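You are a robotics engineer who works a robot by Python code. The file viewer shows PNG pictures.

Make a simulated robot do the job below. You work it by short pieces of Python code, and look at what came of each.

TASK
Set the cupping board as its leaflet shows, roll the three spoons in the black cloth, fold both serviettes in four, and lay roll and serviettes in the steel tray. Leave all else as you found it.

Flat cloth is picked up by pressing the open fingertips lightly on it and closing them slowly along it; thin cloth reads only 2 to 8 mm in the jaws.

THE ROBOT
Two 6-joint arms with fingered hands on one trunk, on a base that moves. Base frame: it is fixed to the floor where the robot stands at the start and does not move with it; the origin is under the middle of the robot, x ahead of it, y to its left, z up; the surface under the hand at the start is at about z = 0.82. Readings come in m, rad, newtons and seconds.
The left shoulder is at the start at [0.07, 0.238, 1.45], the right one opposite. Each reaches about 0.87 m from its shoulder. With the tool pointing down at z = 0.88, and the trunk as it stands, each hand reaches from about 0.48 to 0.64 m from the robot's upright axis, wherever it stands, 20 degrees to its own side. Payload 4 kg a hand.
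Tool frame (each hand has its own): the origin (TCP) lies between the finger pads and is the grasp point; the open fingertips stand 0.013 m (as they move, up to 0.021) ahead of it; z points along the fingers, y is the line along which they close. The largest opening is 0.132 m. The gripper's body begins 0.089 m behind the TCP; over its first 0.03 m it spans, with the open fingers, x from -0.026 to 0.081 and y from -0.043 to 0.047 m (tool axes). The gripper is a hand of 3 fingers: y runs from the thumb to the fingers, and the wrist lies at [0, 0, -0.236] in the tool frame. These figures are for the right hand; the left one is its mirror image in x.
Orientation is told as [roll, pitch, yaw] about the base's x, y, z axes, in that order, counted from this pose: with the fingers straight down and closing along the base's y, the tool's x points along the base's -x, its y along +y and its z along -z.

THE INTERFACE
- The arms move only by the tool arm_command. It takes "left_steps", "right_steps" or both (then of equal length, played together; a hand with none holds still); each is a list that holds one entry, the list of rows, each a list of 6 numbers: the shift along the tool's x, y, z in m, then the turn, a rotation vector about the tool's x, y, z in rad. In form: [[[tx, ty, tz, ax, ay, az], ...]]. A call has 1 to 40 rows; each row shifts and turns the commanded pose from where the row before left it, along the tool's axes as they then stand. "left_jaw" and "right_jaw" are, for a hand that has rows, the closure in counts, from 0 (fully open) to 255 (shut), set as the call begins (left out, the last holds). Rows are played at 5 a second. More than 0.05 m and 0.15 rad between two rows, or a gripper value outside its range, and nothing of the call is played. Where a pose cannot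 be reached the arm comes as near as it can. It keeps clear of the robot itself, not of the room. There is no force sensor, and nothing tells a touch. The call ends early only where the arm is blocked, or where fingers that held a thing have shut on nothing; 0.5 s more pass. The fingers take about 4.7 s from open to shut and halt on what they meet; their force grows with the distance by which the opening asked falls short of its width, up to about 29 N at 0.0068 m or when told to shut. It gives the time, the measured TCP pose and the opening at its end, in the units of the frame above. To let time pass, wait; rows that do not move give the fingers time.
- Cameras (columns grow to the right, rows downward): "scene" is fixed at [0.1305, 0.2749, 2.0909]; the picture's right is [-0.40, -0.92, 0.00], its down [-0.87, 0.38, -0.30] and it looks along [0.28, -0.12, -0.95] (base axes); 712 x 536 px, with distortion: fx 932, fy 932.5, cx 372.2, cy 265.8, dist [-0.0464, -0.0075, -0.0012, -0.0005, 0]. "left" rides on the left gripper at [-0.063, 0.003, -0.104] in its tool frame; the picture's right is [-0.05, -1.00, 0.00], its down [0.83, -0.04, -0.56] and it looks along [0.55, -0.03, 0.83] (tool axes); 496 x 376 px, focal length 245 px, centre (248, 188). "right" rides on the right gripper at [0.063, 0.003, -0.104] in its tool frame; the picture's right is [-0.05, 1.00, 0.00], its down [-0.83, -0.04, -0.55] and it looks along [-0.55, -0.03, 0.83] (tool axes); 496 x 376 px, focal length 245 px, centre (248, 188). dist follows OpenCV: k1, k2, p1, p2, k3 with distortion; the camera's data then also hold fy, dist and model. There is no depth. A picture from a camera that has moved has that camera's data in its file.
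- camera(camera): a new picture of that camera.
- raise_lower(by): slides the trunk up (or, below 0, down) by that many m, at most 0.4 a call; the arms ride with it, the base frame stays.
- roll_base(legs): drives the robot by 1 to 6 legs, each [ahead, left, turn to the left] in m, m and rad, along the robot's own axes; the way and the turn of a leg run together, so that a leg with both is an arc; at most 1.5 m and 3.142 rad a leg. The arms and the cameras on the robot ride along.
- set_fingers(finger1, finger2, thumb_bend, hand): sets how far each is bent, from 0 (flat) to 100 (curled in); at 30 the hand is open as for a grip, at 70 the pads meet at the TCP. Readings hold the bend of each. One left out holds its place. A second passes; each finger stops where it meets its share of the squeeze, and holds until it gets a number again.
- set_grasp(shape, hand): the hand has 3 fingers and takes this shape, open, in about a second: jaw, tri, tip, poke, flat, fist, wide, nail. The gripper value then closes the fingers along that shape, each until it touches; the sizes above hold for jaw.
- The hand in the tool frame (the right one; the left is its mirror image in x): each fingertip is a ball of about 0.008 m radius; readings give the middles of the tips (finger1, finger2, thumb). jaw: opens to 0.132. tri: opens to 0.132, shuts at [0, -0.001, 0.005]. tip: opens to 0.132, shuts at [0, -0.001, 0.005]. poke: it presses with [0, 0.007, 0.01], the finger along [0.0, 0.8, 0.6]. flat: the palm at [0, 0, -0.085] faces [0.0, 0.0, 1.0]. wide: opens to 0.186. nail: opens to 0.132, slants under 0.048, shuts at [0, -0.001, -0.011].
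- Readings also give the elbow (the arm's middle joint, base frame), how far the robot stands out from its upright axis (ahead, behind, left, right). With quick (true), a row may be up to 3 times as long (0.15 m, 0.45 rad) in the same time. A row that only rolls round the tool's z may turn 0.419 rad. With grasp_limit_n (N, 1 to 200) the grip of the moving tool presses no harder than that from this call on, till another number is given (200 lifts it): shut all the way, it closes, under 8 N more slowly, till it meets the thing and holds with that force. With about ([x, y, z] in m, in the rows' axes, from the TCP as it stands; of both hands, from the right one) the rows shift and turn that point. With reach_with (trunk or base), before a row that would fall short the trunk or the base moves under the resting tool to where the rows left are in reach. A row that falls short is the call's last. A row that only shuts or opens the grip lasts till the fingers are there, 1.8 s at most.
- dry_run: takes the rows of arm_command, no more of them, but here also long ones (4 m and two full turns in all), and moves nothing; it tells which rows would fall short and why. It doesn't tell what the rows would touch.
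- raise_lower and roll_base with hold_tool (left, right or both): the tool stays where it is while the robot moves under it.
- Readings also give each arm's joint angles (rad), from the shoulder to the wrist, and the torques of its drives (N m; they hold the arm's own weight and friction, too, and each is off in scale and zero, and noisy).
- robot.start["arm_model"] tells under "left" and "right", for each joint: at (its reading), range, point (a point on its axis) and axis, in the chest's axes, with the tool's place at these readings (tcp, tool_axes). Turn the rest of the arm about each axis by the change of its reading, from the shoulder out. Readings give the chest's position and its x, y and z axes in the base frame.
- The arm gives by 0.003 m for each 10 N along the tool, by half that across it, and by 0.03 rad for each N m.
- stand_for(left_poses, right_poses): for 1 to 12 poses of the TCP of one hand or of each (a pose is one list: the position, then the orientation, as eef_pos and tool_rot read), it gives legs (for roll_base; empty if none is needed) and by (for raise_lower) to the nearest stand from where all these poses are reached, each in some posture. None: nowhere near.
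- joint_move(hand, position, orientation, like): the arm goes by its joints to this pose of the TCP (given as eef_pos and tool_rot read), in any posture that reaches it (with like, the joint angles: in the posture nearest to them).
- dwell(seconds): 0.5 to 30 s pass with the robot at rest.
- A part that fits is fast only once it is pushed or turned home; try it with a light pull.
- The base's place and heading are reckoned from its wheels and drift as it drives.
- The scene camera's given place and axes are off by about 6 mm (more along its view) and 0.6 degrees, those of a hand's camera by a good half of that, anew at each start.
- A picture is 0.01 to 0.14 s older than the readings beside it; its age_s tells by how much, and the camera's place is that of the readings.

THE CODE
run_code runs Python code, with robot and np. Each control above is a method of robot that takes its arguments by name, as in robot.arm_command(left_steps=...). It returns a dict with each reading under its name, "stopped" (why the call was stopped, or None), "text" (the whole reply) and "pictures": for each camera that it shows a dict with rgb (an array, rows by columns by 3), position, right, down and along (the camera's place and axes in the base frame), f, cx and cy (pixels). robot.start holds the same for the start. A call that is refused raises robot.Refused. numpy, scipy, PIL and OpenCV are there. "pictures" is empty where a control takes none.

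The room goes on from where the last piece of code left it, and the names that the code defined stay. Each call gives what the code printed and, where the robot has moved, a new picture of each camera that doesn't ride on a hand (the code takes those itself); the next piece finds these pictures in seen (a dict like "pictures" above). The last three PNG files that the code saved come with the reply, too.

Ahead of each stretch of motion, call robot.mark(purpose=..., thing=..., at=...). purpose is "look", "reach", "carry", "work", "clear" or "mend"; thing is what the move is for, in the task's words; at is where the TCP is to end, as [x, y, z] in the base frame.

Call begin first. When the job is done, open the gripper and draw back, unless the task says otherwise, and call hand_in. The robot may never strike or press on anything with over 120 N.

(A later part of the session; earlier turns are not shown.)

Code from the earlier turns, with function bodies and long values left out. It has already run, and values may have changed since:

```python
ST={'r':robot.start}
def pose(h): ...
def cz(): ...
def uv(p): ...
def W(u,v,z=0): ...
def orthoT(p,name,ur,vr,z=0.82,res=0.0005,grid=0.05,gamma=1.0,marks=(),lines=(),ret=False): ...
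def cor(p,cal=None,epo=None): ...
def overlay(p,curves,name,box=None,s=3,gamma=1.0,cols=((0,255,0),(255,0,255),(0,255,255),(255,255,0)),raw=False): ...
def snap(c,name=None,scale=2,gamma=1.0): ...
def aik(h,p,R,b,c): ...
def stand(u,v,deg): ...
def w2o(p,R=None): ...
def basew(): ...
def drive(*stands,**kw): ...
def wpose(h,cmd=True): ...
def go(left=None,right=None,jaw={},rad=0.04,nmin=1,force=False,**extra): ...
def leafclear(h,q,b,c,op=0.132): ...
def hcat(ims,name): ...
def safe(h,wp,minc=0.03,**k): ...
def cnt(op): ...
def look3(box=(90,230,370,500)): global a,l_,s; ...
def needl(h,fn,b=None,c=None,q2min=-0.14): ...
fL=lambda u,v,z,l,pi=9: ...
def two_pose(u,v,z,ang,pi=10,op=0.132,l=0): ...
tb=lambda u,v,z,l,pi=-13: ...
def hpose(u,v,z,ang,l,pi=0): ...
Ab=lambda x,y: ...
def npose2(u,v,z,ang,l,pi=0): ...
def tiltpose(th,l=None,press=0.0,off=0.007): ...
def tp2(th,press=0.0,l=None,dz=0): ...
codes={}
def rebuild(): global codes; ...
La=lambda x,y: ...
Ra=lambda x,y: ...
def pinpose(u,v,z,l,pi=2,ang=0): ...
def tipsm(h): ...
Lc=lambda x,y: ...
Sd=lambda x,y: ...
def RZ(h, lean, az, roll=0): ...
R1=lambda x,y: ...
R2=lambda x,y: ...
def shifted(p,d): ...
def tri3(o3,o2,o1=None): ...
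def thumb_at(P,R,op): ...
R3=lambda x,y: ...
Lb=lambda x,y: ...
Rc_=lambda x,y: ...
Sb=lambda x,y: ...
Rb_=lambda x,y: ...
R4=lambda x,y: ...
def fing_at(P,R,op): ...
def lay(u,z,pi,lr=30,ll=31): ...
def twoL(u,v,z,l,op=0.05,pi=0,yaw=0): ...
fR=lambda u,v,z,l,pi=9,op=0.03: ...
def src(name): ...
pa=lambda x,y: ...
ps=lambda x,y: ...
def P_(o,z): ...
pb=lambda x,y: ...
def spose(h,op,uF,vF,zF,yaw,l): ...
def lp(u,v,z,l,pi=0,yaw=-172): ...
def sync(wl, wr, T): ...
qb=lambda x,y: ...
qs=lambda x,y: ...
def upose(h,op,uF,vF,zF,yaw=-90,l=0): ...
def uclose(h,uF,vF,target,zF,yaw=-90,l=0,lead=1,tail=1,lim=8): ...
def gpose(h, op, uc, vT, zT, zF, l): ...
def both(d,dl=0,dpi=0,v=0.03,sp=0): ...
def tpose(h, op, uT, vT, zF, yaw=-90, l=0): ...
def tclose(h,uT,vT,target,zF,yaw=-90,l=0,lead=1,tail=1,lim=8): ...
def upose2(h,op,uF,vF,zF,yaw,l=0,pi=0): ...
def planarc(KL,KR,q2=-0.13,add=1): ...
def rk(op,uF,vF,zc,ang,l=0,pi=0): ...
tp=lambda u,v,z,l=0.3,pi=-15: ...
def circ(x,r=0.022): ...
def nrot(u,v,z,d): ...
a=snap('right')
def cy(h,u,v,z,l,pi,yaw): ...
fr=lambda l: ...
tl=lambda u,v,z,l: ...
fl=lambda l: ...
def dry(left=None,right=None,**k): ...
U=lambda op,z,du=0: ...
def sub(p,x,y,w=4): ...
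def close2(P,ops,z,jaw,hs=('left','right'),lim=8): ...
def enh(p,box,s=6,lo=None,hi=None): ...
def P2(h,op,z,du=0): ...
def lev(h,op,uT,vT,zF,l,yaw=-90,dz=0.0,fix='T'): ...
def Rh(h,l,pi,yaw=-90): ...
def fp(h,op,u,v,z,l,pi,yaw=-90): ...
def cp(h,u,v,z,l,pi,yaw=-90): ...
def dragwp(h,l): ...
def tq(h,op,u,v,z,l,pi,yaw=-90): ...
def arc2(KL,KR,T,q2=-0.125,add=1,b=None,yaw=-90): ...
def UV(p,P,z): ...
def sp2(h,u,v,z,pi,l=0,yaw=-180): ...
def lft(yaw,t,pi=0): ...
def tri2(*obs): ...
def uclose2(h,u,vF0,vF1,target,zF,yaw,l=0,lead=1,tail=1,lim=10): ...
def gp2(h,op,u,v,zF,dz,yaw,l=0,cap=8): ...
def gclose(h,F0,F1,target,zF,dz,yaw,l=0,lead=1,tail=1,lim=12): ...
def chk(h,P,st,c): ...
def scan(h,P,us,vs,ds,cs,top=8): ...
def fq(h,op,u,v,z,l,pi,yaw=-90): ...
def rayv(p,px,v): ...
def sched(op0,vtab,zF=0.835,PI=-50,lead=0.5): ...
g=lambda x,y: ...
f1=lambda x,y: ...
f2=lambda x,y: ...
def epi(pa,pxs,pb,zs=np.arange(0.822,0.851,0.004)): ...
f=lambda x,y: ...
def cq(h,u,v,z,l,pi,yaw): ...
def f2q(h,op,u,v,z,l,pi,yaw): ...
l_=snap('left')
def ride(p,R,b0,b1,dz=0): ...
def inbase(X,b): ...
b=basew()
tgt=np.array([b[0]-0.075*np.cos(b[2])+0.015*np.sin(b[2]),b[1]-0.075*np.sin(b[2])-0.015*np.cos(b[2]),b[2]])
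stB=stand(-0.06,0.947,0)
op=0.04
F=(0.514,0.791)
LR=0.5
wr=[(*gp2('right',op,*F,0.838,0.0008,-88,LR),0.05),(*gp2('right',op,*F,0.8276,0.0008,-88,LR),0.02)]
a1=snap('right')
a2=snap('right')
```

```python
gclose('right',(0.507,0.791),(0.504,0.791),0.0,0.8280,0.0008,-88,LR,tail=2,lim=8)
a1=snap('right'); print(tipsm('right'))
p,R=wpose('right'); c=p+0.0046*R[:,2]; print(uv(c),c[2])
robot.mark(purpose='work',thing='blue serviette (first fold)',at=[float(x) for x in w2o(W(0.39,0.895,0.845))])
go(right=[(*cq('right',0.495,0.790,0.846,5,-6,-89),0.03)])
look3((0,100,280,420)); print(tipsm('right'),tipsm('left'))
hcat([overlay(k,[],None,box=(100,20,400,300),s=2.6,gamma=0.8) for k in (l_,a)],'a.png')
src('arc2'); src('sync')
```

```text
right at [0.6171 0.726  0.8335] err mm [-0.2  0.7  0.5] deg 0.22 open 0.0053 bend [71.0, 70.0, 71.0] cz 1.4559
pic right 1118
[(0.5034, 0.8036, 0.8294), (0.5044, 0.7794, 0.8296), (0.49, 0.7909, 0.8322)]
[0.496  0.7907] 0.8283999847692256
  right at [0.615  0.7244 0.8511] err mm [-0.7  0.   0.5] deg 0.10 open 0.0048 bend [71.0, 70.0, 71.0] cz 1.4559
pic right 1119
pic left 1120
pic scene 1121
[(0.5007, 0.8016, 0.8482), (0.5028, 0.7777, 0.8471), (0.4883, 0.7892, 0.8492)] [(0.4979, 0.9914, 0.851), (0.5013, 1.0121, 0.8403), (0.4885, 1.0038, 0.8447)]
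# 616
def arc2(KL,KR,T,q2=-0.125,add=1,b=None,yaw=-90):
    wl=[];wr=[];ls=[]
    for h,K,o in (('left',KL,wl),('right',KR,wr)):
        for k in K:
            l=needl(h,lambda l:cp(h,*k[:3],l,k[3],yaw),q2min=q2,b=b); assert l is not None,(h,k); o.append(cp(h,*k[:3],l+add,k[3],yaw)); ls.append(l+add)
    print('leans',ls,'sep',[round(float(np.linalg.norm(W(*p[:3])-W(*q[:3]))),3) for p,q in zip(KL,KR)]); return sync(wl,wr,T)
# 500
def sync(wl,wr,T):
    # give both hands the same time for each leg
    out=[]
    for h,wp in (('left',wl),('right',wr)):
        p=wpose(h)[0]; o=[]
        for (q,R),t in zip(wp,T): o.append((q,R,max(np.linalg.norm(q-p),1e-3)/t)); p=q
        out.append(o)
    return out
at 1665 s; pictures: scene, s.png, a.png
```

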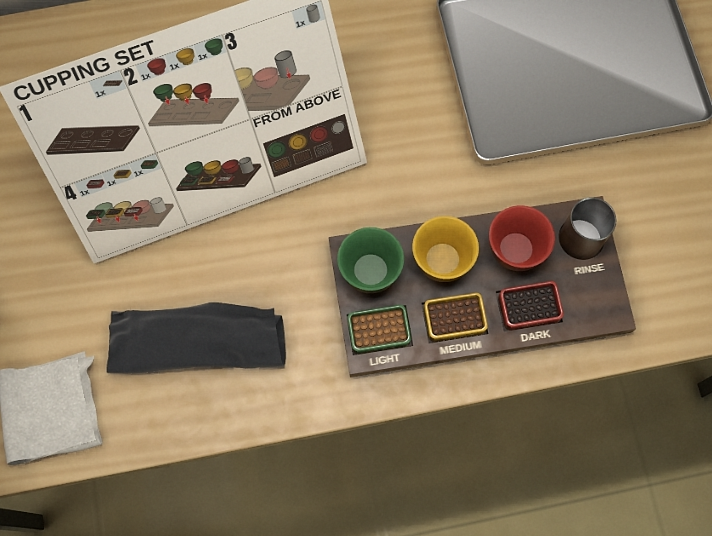

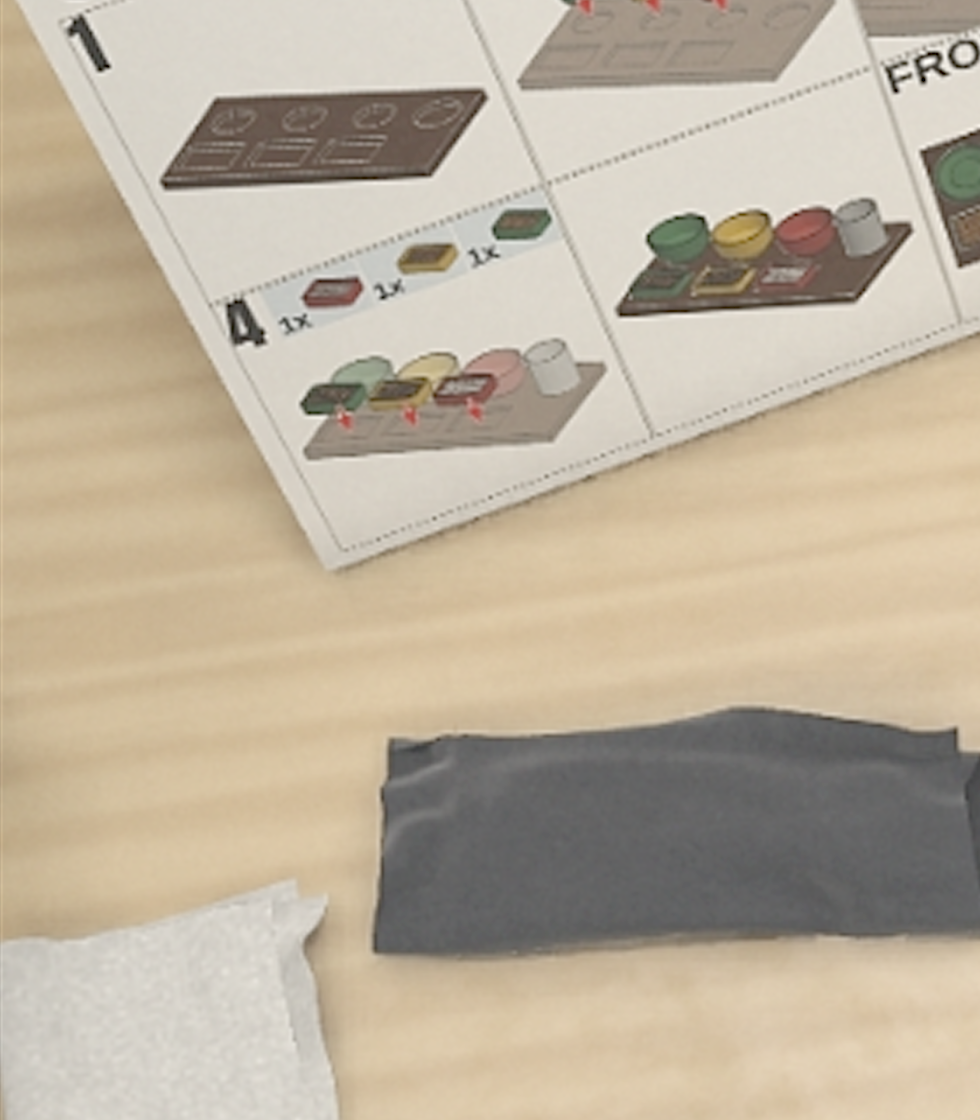

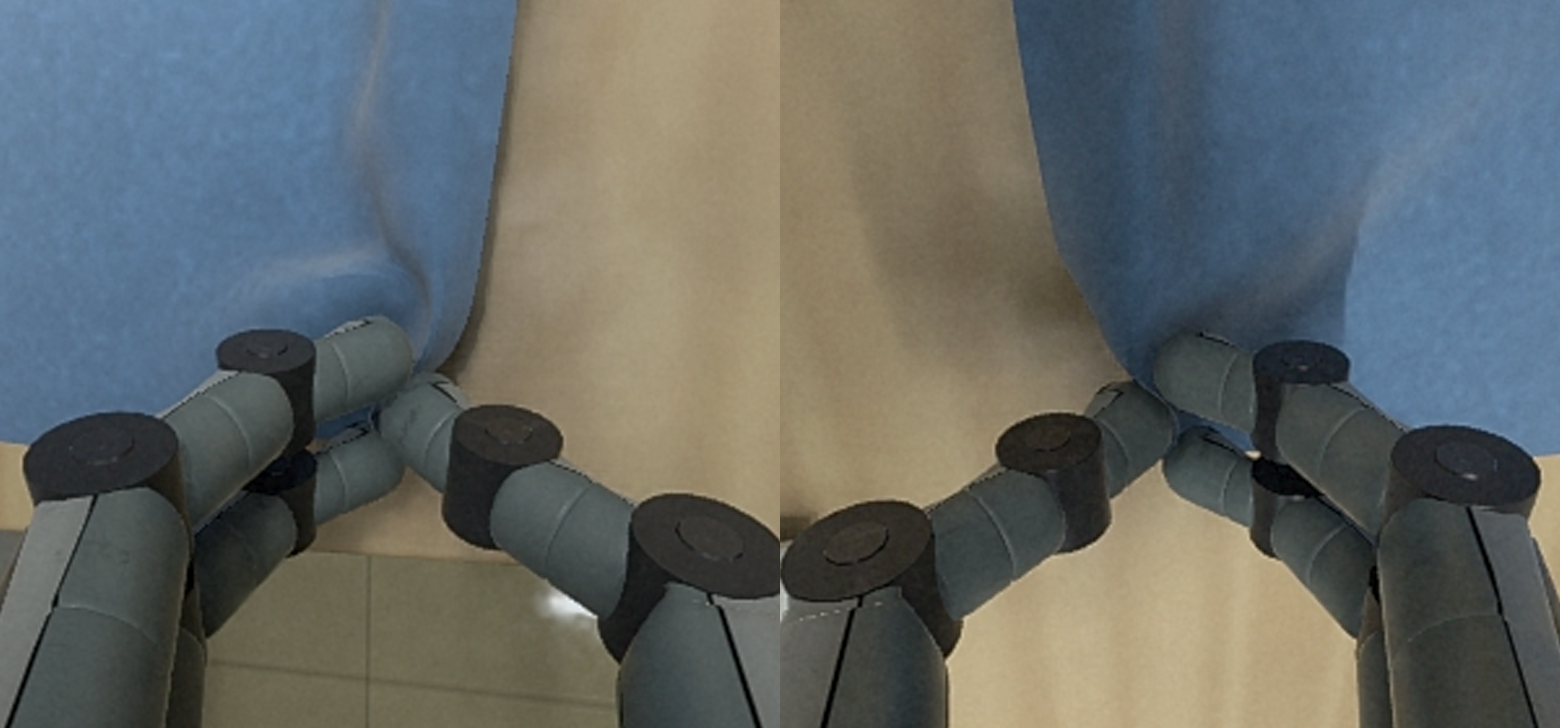

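```python
KL=[(0.44,1.004,0.852,-14),(0.37,1.004,0.872,-14),(0.322,1.003,0.905,-10),(0.308,1.002,0.935,-4)]
KR=[(0.438,0.793,0.852,-10),(0.368,0.793,0.872,-12),(0.320,0.793,0.905,-10),(0.306,0.793,0.935,-4)]
wl,wr=arc2(KL,KR,[1.0,1.0,0.9,0.7],q2=-0.14,yaw=-90)
safe('left',wl,0.03,op=0,rad=0.02); safe('right',wr,0.03,op=0,rad=0.02)
go(left=wl,right=wr,rad=0.02)
look3((0,230,280,520)); print(tipsm('left'),tipsm('right'))
hcat([orthoT(cor(l_),None,(0.24,0.52),(0.82,1.08),z=0.8205,res=0.0004,grid=0.02,gamma=0.9),orthoT(cor(a),None,(0.24,0.52),(0.70,0.96),z=0.8205,res=0.0004,grid=0.02,gamma=0.9)],'s.png')
```

```text
leans [30.5, 34.0, 37.0, 38.5, 6.5, 10.5, 13.0, 13.5] sep [0.211, 0.211, 0.21, 0.209]
left rows 19 margin 0.04 leaflet (0.378, 'f1', [0.484, 1.004])
right rows 19 margin 0.05 leaflet (0.154, 'f1', [0.485, 0.79])
  left at [0.4615 0.9641 0.9381] err mm [-0.1  0.3 -0. ] deg 0.30 open 0.0 bend [71.0, 71.0, 72.0] cz 1.4559
  right at [0.4292 0.7541 0.939 ] err mm [0.  0.3 0.1] deg 0.30 open 0.0022 bend [71.0, 70.0, 71.0] cz 1.4559
pic right 1122
pic left 1123
pic scene 1124
[(0.3131, 0.9928, 0.942), (0.3146, 1.0114, 0.9278), (0.3027, 1.0041, 0.9355)] [(0.3125, 0.8047, 0.9376), (0.3144, 0.7812, 0.9331), (0.3001, 0.7923, 0.9373)]
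at 1670 s; pictures: scene, a.png, s.png
```

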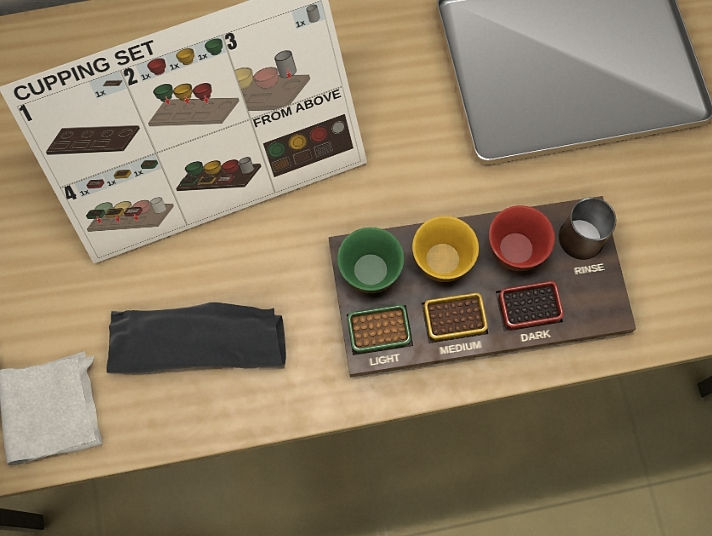

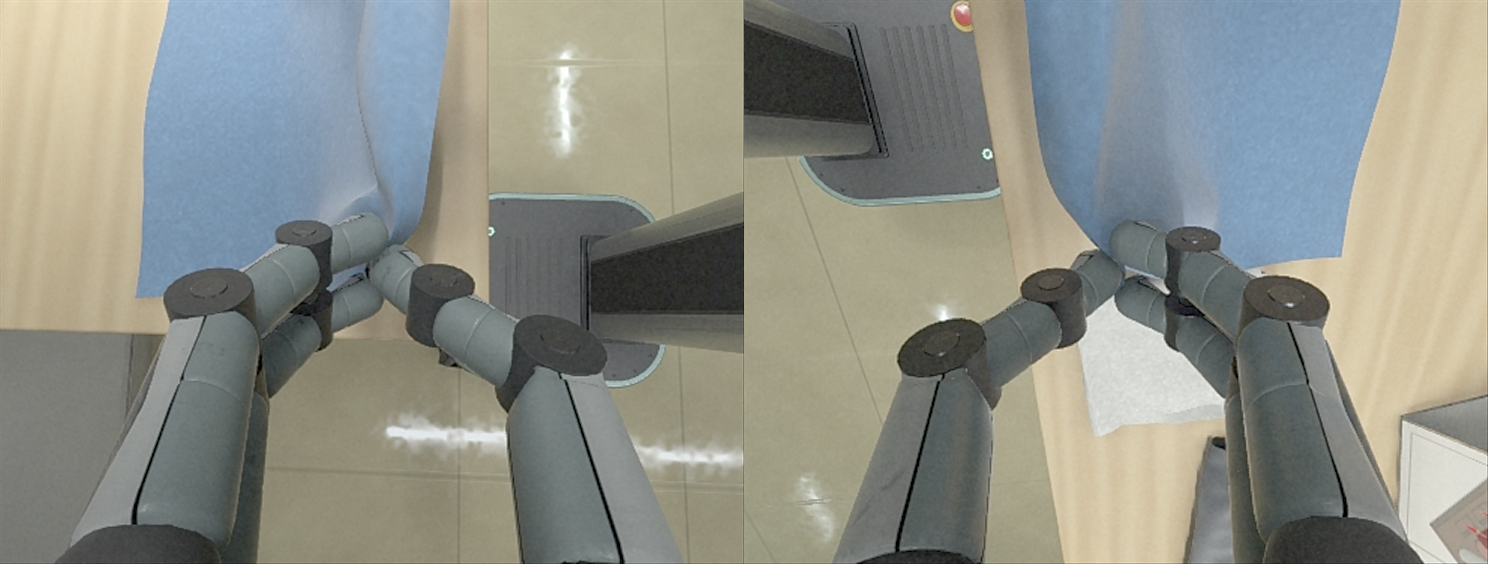

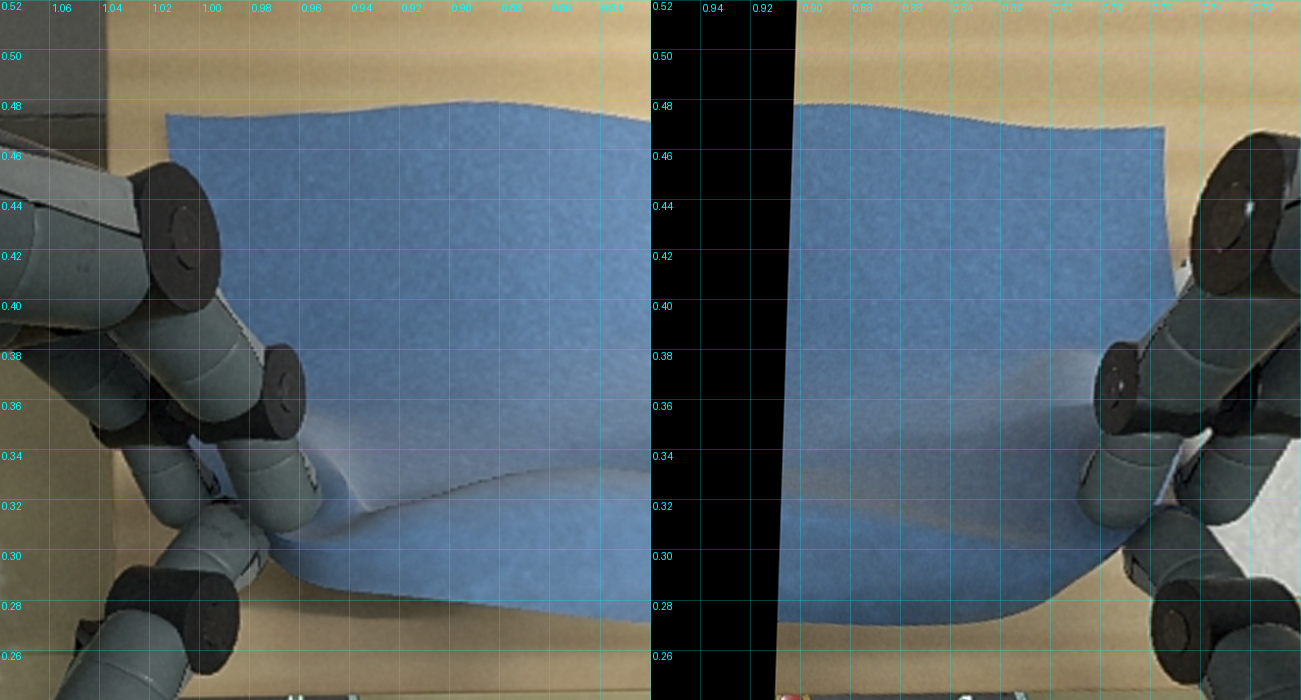

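```python
rebuild()
for n in ['arc2','cp','cq','fq','sync','go','safe','chk','look3','leafclear','leafd']:
    try: src(n)
    except Exception as e: print(n,e)
print(wpose('left'),wpose('right'),basew(),cz())
```

```text
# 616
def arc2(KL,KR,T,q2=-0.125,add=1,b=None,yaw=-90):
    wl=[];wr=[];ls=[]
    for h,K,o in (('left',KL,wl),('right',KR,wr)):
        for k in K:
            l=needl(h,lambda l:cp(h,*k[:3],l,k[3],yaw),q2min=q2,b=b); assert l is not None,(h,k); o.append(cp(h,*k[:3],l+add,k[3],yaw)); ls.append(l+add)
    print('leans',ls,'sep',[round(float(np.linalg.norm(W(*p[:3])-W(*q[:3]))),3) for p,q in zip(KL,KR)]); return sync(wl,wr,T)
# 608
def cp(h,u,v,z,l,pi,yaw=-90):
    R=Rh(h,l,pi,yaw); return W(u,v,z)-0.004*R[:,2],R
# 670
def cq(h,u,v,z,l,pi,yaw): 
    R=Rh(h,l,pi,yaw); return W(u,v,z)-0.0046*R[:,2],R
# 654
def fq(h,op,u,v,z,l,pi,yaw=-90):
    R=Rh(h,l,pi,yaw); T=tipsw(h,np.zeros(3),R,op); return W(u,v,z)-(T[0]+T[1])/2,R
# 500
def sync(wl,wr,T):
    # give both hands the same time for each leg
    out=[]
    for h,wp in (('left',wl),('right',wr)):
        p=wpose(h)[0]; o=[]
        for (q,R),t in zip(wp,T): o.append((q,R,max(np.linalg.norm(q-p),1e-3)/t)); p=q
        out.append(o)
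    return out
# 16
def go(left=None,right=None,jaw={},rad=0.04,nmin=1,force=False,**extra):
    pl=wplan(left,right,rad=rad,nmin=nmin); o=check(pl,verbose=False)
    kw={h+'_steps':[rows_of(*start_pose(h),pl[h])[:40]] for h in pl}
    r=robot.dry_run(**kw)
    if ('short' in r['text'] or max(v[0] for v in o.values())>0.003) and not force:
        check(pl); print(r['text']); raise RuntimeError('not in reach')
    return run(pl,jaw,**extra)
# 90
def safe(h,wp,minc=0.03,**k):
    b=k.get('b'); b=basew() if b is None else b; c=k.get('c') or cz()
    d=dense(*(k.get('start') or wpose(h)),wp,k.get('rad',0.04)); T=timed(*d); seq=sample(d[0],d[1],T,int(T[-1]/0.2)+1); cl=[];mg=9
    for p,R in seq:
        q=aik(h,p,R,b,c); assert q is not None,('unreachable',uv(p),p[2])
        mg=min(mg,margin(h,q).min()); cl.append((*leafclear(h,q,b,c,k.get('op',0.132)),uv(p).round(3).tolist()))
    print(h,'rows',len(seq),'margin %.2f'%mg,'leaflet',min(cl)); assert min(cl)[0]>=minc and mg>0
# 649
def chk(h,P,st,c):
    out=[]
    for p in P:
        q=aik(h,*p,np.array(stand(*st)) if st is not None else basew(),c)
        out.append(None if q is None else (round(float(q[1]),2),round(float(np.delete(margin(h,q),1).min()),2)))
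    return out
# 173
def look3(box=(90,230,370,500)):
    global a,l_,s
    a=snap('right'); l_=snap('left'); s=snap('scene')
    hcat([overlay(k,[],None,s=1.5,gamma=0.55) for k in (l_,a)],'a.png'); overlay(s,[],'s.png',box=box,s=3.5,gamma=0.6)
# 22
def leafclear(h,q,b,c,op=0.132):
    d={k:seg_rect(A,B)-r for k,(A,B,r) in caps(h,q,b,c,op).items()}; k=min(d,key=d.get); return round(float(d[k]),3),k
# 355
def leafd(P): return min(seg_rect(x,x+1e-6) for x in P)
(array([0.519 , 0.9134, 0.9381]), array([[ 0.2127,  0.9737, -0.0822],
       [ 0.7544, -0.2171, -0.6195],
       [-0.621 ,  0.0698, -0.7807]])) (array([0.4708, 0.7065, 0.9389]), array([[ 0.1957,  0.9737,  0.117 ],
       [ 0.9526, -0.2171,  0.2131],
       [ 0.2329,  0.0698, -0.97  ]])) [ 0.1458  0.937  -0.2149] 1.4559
at 1670 s; pictures: none, as the robot has not moved
```

```python
look3()
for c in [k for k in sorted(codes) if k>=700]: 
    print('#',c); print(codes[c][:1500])
```

```text
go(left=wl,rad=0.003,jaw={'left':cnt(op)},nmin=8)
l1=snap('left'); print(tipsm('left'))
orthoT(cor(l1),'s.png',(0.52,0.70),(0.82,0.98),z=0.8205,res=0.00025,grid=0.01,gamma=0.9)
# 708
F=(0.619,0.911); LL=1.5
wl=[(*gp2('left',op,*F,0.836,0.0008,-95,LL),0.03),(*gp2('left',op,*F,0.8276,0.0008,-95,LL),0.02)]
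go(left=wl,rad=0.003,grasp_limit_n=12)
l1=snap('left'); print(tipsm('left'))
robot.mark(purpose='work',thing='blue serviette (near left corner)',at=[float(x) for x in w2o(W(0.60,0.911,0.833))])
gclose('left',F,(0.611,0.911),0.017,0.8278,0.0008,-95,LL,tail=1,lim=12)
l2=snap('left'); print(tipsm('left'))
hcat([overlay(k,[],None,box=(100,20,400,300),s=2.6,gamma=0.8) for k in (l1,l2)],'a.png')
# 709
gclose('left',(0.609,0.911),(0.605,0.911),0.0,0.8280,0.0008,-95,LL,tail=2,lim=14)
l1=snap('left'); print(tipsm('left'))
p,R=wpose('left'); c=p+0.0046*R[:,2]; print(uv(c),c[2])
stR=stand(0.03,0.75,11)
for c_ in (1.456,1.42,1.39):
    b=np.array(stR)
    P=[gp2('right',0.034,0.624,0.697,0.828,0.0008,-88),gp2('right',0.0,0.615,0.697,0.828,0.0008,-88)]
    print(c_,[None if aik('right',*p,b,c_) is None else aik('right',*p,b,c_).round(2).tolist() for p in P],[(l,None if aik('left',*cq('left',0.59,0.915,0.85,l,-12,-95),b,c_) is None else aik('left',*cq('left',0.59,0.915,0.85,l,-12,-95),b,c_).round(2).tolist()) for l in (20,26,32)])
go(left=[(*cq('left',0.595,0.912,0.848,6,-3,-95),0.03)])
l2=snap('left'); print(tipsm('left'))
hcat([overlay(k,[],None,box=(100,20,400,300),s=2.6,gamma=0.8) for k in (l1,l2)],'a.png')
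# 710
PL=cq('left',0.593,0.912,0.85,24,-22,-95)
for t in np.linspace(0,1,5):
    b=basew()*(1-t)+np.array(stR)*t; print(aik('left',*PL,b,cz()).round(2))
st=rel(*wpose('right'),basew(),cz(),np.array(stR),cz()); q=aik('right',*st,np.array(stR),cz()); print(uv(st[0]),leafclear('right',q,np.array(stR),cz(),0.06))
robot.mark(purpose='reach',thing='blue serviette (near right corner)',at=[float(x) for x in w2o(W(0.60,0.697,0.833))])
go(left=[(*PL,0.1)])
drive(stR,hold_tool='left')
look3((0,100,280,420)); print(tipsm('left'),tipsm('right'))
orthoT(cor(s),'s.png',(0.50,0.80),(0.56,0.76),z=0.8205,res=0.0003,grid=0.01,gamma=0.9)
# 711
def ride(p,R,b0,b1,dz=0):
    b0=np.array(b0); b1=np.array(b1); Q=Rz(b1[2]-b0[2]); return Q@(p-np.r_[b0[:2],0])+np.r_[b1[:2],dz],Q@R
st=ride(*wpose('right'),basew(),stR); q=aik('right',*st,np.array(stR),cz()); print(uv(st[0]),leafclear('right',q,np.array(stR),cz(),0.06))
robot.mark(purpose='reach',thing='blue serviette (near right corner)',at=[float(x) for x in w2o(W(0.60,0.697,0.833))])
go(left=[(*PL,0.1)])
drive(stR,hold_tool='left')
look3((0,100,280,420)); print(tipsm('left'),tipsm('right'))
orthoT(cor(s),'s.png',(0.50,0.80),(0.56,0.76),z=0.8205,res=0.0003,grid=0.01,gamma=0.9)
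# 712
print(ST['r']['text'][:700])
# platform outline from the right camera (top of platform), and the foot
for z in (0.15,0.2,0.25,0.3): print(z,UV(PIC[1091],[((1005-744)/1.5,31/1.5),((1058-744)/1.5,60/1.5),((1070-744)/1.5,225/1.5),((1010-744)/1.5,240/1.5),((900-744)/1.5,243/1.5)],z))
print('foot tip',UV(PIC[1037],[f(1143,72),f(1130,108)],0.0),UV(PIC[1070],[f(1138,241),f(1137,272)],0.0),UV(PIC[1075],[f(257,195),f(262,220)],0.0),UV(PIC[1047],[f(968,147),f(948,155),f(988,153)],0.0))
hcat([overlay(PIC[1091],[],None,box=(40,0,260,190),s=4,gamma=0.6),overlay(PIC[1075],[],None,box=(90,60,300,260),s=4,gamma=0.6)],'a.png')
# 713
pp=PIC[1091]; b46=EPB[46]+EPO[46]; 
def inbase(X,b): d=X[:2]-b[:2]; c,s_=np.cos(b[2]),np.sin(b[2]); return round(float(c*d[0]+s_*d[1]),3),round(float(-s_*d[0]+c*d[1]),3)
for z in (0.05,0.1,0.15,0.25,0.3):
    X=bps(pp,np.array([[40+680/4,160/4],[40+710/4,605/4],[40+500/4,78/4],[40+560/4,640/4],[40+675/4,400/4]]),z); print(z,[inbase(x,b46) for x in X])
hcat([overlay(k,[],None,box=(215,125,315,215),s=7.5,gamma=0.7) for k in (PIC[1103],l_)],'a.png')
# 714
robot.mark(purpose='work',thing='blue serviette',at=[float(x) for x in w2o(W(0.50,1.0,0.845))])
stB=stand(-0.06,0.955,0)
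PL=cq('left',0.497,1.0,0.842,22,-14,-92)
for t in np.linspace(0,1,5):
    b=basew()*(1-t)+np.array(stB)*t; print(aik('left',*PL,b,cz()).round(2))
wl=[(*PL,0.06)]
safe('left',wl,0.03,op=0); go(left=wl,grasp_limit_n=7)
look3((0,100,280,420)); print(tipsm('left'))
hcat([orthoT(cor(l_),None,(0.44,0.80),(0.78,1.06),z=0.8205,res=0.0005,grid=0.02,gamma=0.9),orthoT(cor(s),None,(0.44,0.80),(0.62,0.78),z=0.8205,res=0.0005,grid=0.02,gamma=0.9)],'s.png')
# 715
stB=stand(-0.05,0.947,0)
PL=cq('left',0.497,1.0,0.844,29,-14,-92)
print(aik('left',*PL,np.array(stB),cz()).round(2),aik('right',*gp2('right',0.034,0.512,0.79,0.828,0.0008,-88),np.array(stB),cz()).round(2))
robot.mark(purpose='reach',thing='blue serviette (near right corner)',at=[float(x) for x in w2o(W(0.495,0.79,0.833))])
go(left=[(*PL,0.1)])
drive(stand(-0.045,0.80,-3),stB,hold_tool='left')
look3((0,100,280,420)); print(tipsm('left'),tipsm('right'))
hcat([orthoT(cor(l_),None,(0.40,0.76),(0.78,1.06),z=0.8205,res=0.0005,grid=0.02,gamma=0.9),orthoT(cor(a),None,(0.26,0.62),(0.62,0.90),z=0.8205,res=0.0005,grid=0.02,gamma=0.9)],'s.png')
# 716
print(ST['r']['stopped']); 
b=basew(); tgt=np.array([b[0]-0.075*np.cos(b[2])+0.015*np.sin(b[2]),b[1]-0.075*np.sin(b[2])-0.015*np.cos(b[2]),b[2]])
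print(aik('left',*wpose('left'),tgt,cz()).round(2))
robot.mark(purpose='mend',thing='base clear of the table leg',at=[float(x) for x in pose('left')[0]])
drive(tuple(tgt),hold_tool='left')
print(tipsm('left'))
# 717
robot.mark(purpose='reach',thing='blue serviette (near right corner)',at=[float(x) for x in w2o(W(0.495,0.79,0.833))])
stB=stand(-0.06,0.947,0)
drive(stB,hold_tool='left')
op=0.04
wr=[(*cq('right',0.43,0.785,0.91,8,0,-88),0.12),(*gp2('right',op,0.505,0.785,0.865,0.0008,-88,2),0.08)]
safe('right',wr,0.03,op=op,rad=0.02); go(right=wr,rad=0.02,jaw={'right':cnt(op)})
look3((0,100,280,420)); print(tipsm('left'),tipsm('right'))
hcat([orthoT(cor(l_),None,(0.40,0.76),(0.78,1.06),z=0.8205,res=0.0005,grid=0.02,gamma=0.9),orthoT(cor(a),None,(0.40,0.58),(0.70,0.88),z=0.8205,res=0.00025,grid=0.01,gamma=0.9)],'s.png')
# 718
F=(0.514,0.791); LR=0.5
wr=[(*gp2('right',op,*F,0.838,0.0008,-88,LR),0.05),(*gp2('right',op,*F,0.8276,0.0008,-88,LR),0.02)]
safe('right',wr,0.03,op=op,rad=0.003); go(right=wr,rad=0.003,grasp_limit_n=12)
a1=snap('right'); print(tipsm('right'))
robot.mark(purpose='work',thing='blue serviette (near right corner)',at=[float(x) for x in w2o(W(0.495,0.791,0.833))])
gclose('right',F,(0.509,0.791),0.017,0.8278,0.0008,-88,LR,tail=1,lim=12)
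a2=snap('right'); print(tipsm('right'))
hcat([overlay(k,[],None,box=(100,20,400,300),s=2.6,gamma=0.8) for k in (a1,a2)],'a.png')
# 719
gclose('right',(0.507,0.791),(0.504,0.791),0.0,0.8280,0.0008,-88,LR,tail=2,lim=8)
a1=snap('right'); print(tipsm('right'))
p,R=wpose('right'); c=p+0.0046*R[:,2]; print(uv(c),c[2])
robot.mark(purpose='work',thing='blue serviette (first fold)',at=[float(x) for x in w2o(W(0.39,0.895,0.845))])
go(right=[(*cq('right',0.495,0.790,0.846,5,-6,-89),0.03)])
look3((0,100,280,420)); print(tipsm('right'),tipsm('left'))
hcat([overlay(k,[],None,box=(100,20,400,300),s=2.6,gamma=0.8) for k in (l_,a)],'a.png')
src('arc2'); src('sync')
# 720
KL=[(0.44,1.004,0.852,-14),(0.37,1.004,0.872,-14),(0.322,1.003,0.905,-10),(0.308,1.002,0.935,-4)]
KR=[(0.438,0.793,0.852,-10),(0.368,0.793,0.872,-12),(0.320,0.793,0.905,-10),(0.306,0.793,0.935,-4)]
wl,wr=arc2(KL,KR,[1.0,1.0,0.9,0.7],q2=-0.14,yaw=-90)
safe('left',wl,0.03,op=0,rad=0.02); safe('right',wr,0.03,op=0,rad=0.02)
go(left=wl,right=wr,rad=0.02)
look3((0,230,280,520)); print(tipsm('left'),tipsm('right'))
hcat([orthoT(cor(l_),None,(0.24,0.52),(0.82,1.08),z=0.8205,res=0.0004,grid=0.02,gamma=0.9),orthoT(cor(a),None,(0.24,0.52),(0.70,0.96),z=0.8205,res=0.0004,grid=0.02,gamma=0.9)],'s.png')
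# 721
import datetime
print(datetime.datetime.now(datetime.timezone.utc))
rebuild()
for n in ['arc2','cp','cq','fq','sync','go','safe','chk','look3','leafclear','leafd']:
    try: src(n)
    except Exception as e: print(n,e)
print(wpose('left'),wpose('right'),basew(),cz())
at 1670 s; pictures: a.png, s.png
```

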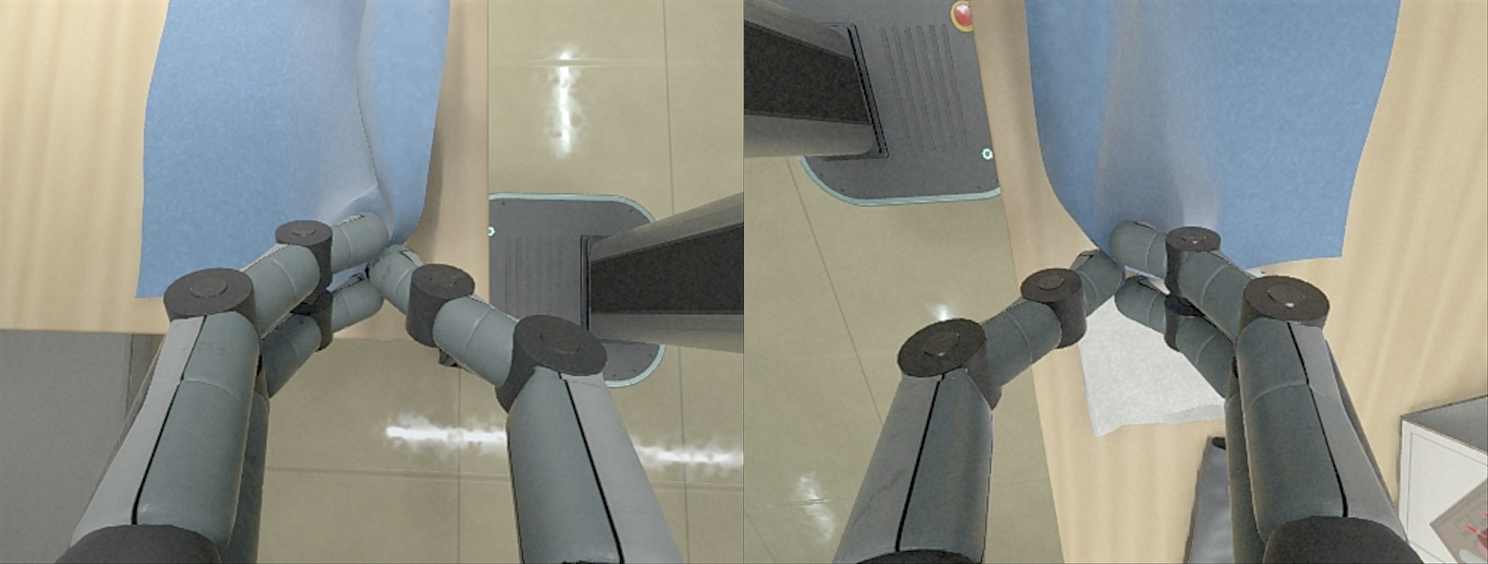

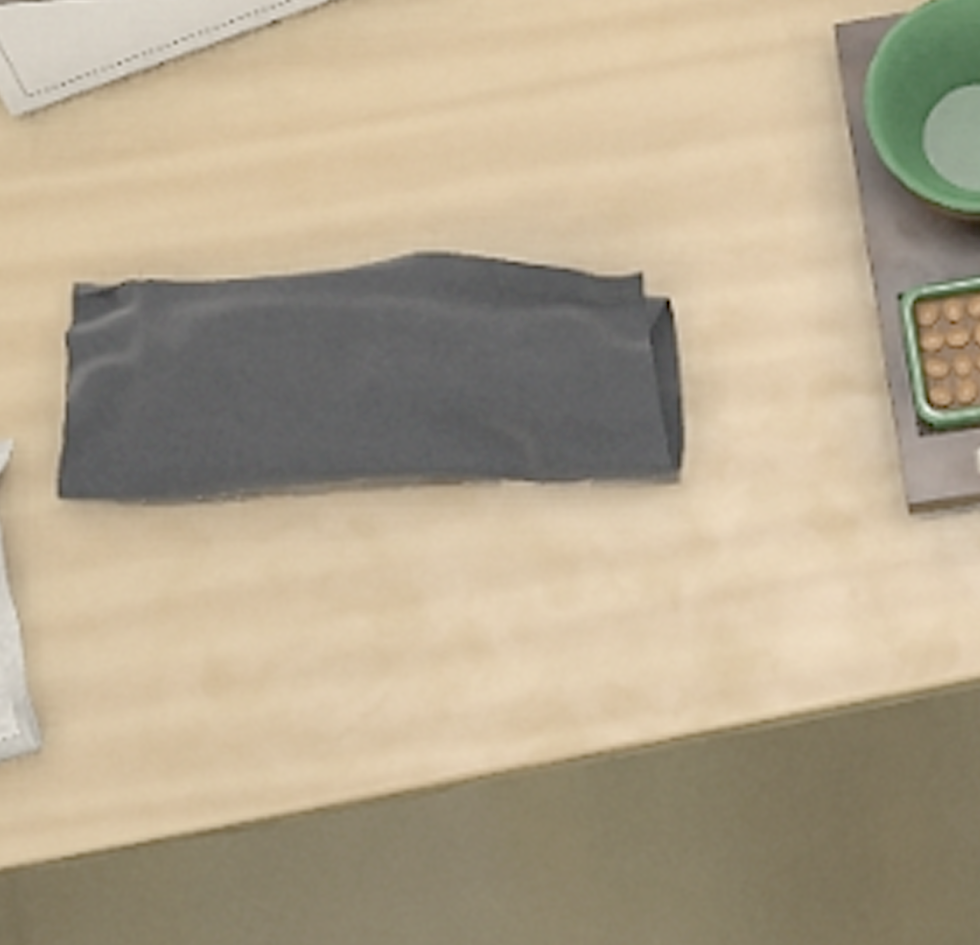

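```python
for c in (618,630):
    print('#',c); print(codes[c][:1600])
hcat([orthoT(cor(l_),None,(0.24,0.52),(0.82,1.08),z=0.8205,res=0.0004,grid=0.02,gamma=0.9),orthoT(cor(a),None,(0.24,0.52),(0.70,0.96),z=0.8205,res=0.0004,grid=0.02,gamma=0.9)],'s.png')
for h,v in (('left',0.995),('right',0.779)):
    for (u,z,pi) in ((0.34,0.935,4),(0.385,0.91,14),(0.425,0.878,24),(0.45,0.847,28),(0.50,0.846,28),(0.45,0.847,20),(0.50,0.846,20)):
        l=needl(h,lambda l:cp(h,u,v,z,l,pi),q2min=-0.14)
        print(h,u,z,pi,l, None if l is None else (chk(h,[cp(h,u,v,z,l+1,pi)],None,cz()), leafclear(h,aik(h,*cp(h,u,v,z,l+1,pi),basew(),cz()),basew(),cz(),0.03)))
```

```text
# 618
wl=[]
for k in [(0.328,0.876,0.878,5),(0.342,0.877,0.856,20),(0.347,0.877,0.843,28)]:
    l=needl('left',lambda l:cp('left',*k[:3],l,k[3]),q2min=-0.125)+1; wl.append((*cp('left',*k[:3],l,k[3]),0.035)); print(l,hand_pts('left',*wl[-1][:2],0.0)[:,2].min())
go(left=wl,right=[(*cp('right',0.315,0.625,0.93,20,-5),0.03)],rad=0.01)
look3((0,230,280,530)); hcat([overlay(k,[],None,s=1.5,gamma=1) for k in (l_,a)],'a.png')
i1=orthoT(cor(l_),None,(0.20,0.50),(0.70,1.0),z=0.8225,res=0.0005,grid=0.02,gamma=0.9); i2=orthoT(cor(a),None,(0.20,0.50),(0.54,0.84),z=0.8225,res=0.0005,grid=0.02,gamma=0.9); hcat([i1,i2],'b.png')
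# 630
robot.mark(purpose='work',thing='white serviette',at=list(w2o(cp('left',0.352,0.889,0.843,18,28)[0])))
wl=[(*cp('left',0.344,0.882,0.861,18,24),0.04),(*cp('left',0.352,0.889,0.843,18,28),0.03)]
safe('left',wl,0.03,op=0.0,rad=0.01)
r=go(left=wl,right=[(*fp('right',0.06,0.398,0.659,0.8274,25.5,5),0.007)],rad=0.01)
print(tipsm('left'),tipsm('right'))
look3()
A=orthoT(cor(a),None,(0.22,0.5),(0.58,0.86),z=0.823,res=0.0006,gamma=1.0)
B=orthoT(cor(l_),None,(0.22,0.5),(0.68,0.96),z=0.823,res=0.0006,gamma=1.2)
hcat([B,A],'s.png')
left 0.34 0.935 4 37.0 ([(-0.13, 0.34)], (0.42, 'f1'))
left 0.385 0.91 14 32.5 ([(-0.13, 0.32)], (0.397, 'f1'))
left 0.425 0.878 24 25.5 ([(-0.13, 0.19)], (0.373, 'cam'))
left 0.45 0.847 28 None None
left 0.5 0.846 28 None None
left 0.45 0.847 20 None None
left 0.5 0.846 20 None None
right 0.34 0.935 4 7.0 ([(-0.12, 0.17)], (0.228, 'f1'))
right 0.385 0.91 14 2.5 ([(-0.13, 0.15)], (0.186, 'f1'))
right 0.425 0.878 24 0.0 ([(-0.1, 0.36)], (0.157, 'f1'))
right 0.45 0.847 28 None None
right 0.5 0.846 28 None None
right 0.45 0.847 20 None None
right 0.5 0.846 20 None None
at 1670 s; pictures: s.png
```

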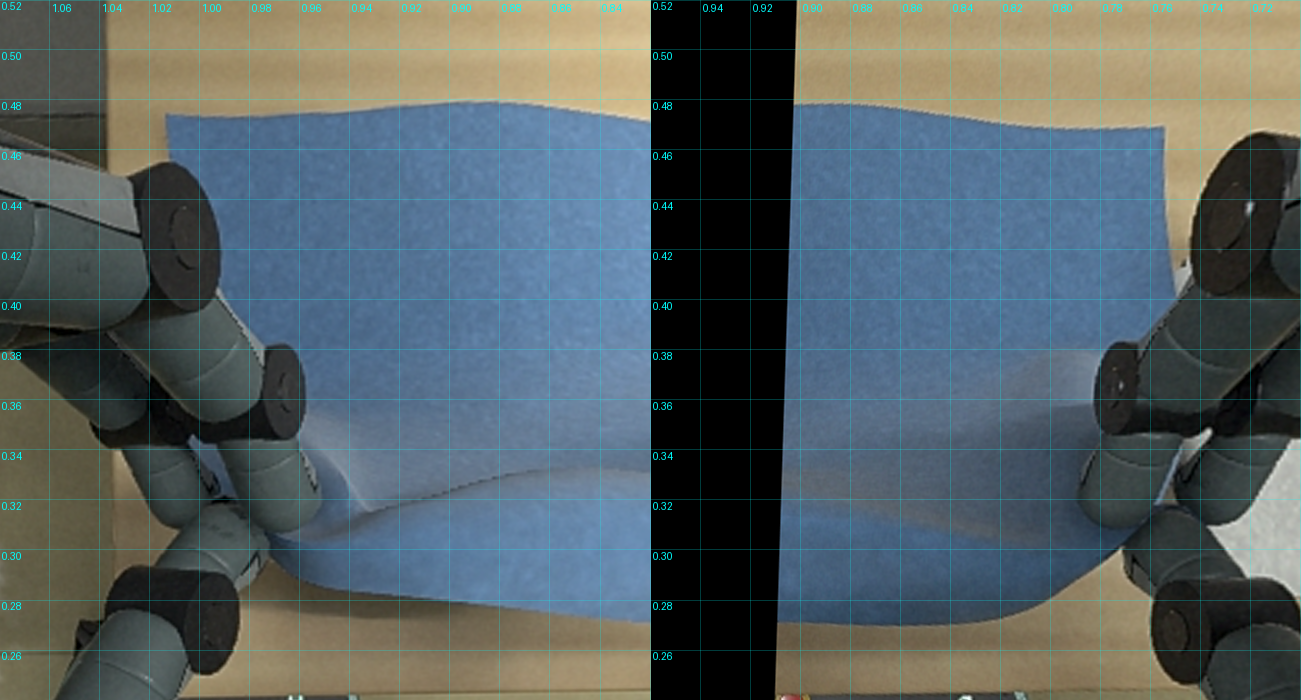

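```python
src('lift'); src('needl'); src('run')
for c_ in (1.42,1.39,1.36):
  print(c_)
  for h,v in (('left',0.995),('right',0.779)):
    print(h,chk(h,[wpose(h)],None,c_),end=' ')
    for (u,z,pi,ll) in ((0.385,0.91,14,(33,4)),(0.425,0.878,24,(28,3)),(0.45,0.847,28,(26,3)),(0.50,0.846,26,(24,3)),(0.52,0.87,16,(24,3))):
        print(chk(h,[cp(h,u,v,z,ll[h=='right'],pi)],None,c_),end=' ')
    print()
```

```text
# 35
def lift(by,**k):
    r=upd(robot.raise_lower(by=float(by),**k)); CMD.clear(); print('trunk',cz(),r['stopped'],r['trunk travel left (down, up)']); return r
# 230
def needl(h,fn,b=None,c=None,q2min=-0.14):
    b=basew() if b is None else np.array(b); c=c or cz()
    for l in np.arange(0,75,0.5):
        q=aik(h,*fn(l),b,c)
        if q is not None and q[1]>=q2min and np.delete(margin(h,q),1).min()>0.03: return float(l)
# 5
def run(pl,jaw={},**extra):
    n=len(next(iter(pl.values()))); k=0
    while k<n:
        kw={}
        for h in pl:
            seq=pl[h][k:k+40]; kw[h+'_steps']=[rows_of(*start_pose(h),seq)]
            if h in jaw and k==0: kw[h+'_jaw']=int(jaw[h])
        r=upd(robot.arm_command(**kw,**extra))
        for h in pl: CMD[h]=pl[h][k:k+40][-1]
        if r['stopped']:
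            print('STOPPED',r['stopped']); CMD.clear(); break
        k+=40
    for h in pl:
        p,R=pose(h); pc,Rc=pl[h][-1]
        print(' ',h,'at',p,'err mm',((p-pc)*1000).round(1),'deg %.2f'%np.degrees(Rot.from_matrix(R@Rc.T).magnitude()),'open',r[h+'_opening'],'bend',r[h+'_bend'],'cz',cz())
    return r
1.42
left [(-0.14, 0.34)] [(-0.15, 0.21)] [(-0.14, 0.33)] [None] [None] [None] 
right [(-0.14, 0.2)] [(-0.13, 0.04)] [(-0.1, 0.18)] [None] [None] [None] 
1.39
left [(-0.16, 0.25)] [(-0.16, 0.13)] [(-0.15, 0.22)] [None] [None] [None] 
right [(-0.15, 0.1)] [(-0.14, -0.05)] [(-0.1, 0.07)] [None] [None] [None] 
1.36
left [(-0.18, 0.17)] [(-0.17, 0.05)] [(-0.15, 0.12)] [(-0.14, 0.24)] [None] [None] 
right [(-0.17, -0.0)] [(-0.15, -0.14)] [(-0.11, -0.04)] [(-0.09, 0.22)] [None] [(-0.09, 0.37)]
at 1670 s; pictures: none, as the robot has not moved
```

```python
for c_ in (1.456,1.42,1.39,1.36):
  for pi in (10,18,26):
    o=[]
    for h,v,ll in (('left',0.995,27),('right',0.779,3)):
        um=None
        for u in np.arange(0.36,0.56,0.01):
            if aik(h,*cp(h,u,v,0.846,ll,pi),basew(),c_) is None: break
            um=round(float(u),2)
        o.append(um)
    print(c_,pi,o)
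for h,v in (('left',1.0),('right',0.791)):
    for u,z,pi in ((0.28,0.935,-6),(0.265,0.935,-8),(0.265,0.925,-12)):
        l=needl(h,lambda l:cp(h,u,v,z,l,pi),q2min=-0.14); print(h,u,z,pi,l,chk(h,[cp(h,u,v,z,l+1,pi)],None,cz()) if l is not None else None)
```

```text
1.456 10 [0.46, 0.48]
1.456 18 [0.42, 0.44]
1.456 26 [0.38, 0.4]
1.42 10 [0.48, 0.5]
1.42 18 [0.45, 0.46]
1.42 26 [0.41, 0.42]
1.39 10 [0.5, 0.52]
1.39 18 [0.47, 0.48]
1.39 26 [0.44, 0.44]
1.36 10 [0.52, 0.54]
1.36 18 [0.49, 0.5]
1.36 26 [0.45, 0.46]
left 0.28 0.935 -6 39.0 [(-0.12, 0.48)]
left 0.265 0.935 -8 39.5 [(-0.12, 0.52)]
left 0.265 0.925 -12 39.5 [(-0.12, 0.6)]
right 0.28 0.935 -6 13.0 [(-0.11, 0.37)]
right 0.265 0.935 -8 13.5 [(-0.11, 0.41)]
right 0.265 0.925 -12 13.5 [(-0.11, 0.41)]
at 1670 s; pictures: none, as the robot has not moved
```

```python
robot.mark(purpose='work',thing='blue serviette (first fold)',at=[float(x) for x in w2o(W(0.452,0.885,0.846))])
KL=[(0.345,0.999,0.936,3),(0.39,0.995,0.916,12),(0.425,0.992,0.886,19)]
KR=[(0.342,0.789,0.936,3),(0.386,0.785,0.916,12),(0.420,0.781,0.886,19)]
wl,wr=arc2(KL,KR,[0.7,0.8,0.8],q2=-0.135,yaw=-90)
safe('left',wl,0.03,op=0,rad=0.02); safe('right',wr,0.03,op=0,rad=0.02)
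print(chk('left',[wl[-1][:2]],None,1.385),chk('right',[wr[-1][:2]],None,1.385))
go(left=wl,right=wr,rad=0.02)
look3((0,230,280,520)); print(tipsm('left'),tipsm('right'))
hcat([orthoT(cor(l_),None,(0.26,0.54),(0.82,1.08),z=0.8205,res=0.0004,grid=0.02,gamma=0.9),orthoT(cor(a),None,(0.26,0.54),(0.70,0.96),z=0.8205,res=0.0004,grid=0.02,gamma=0.9)],'s.png')
```

```text
leans [37.5, 34.5, 30.5, 11.0, 6.0, 1.0] sep [0.21, 0.21, 0.211]
left rows 12 margin 0.05 leaflet (0.383, 'f1', [0.426, 0.994])
right rows 12 margin 0.05 leaflet (0.164, 'f1', [0.421, 0.781])
[(-0.15, 0.2)] [(-0.14, 0.03)]
  left at [0.5774 0.9367 0.8893] err mm [0.2 0.2 0. ] deg 0.23 open 0.0 bend [71.0, 71.0, 72.0] cz 1.4559
  right at [0.5416 0.7263 0.8895] err mm [-0.4  0.  -0.3] deg 0.22 open 0.0022 bend [71.0, 70.0, 71.0] cz 1.4559
pic right 1128
pic left 1129
pic scene 1130
[(0.4323, 0.9819, 0.8892), (0.4289, 1.0023, 0.878), (0.4207, 0.9939, 0.8887)] [(0.4258, 0.7926, 0.8831), (0.4275, 0.7686, 0.883), (0.4151, 0.7806, 0.8901)]
at 1673 s; pictures: scene, a.png, s.png
```

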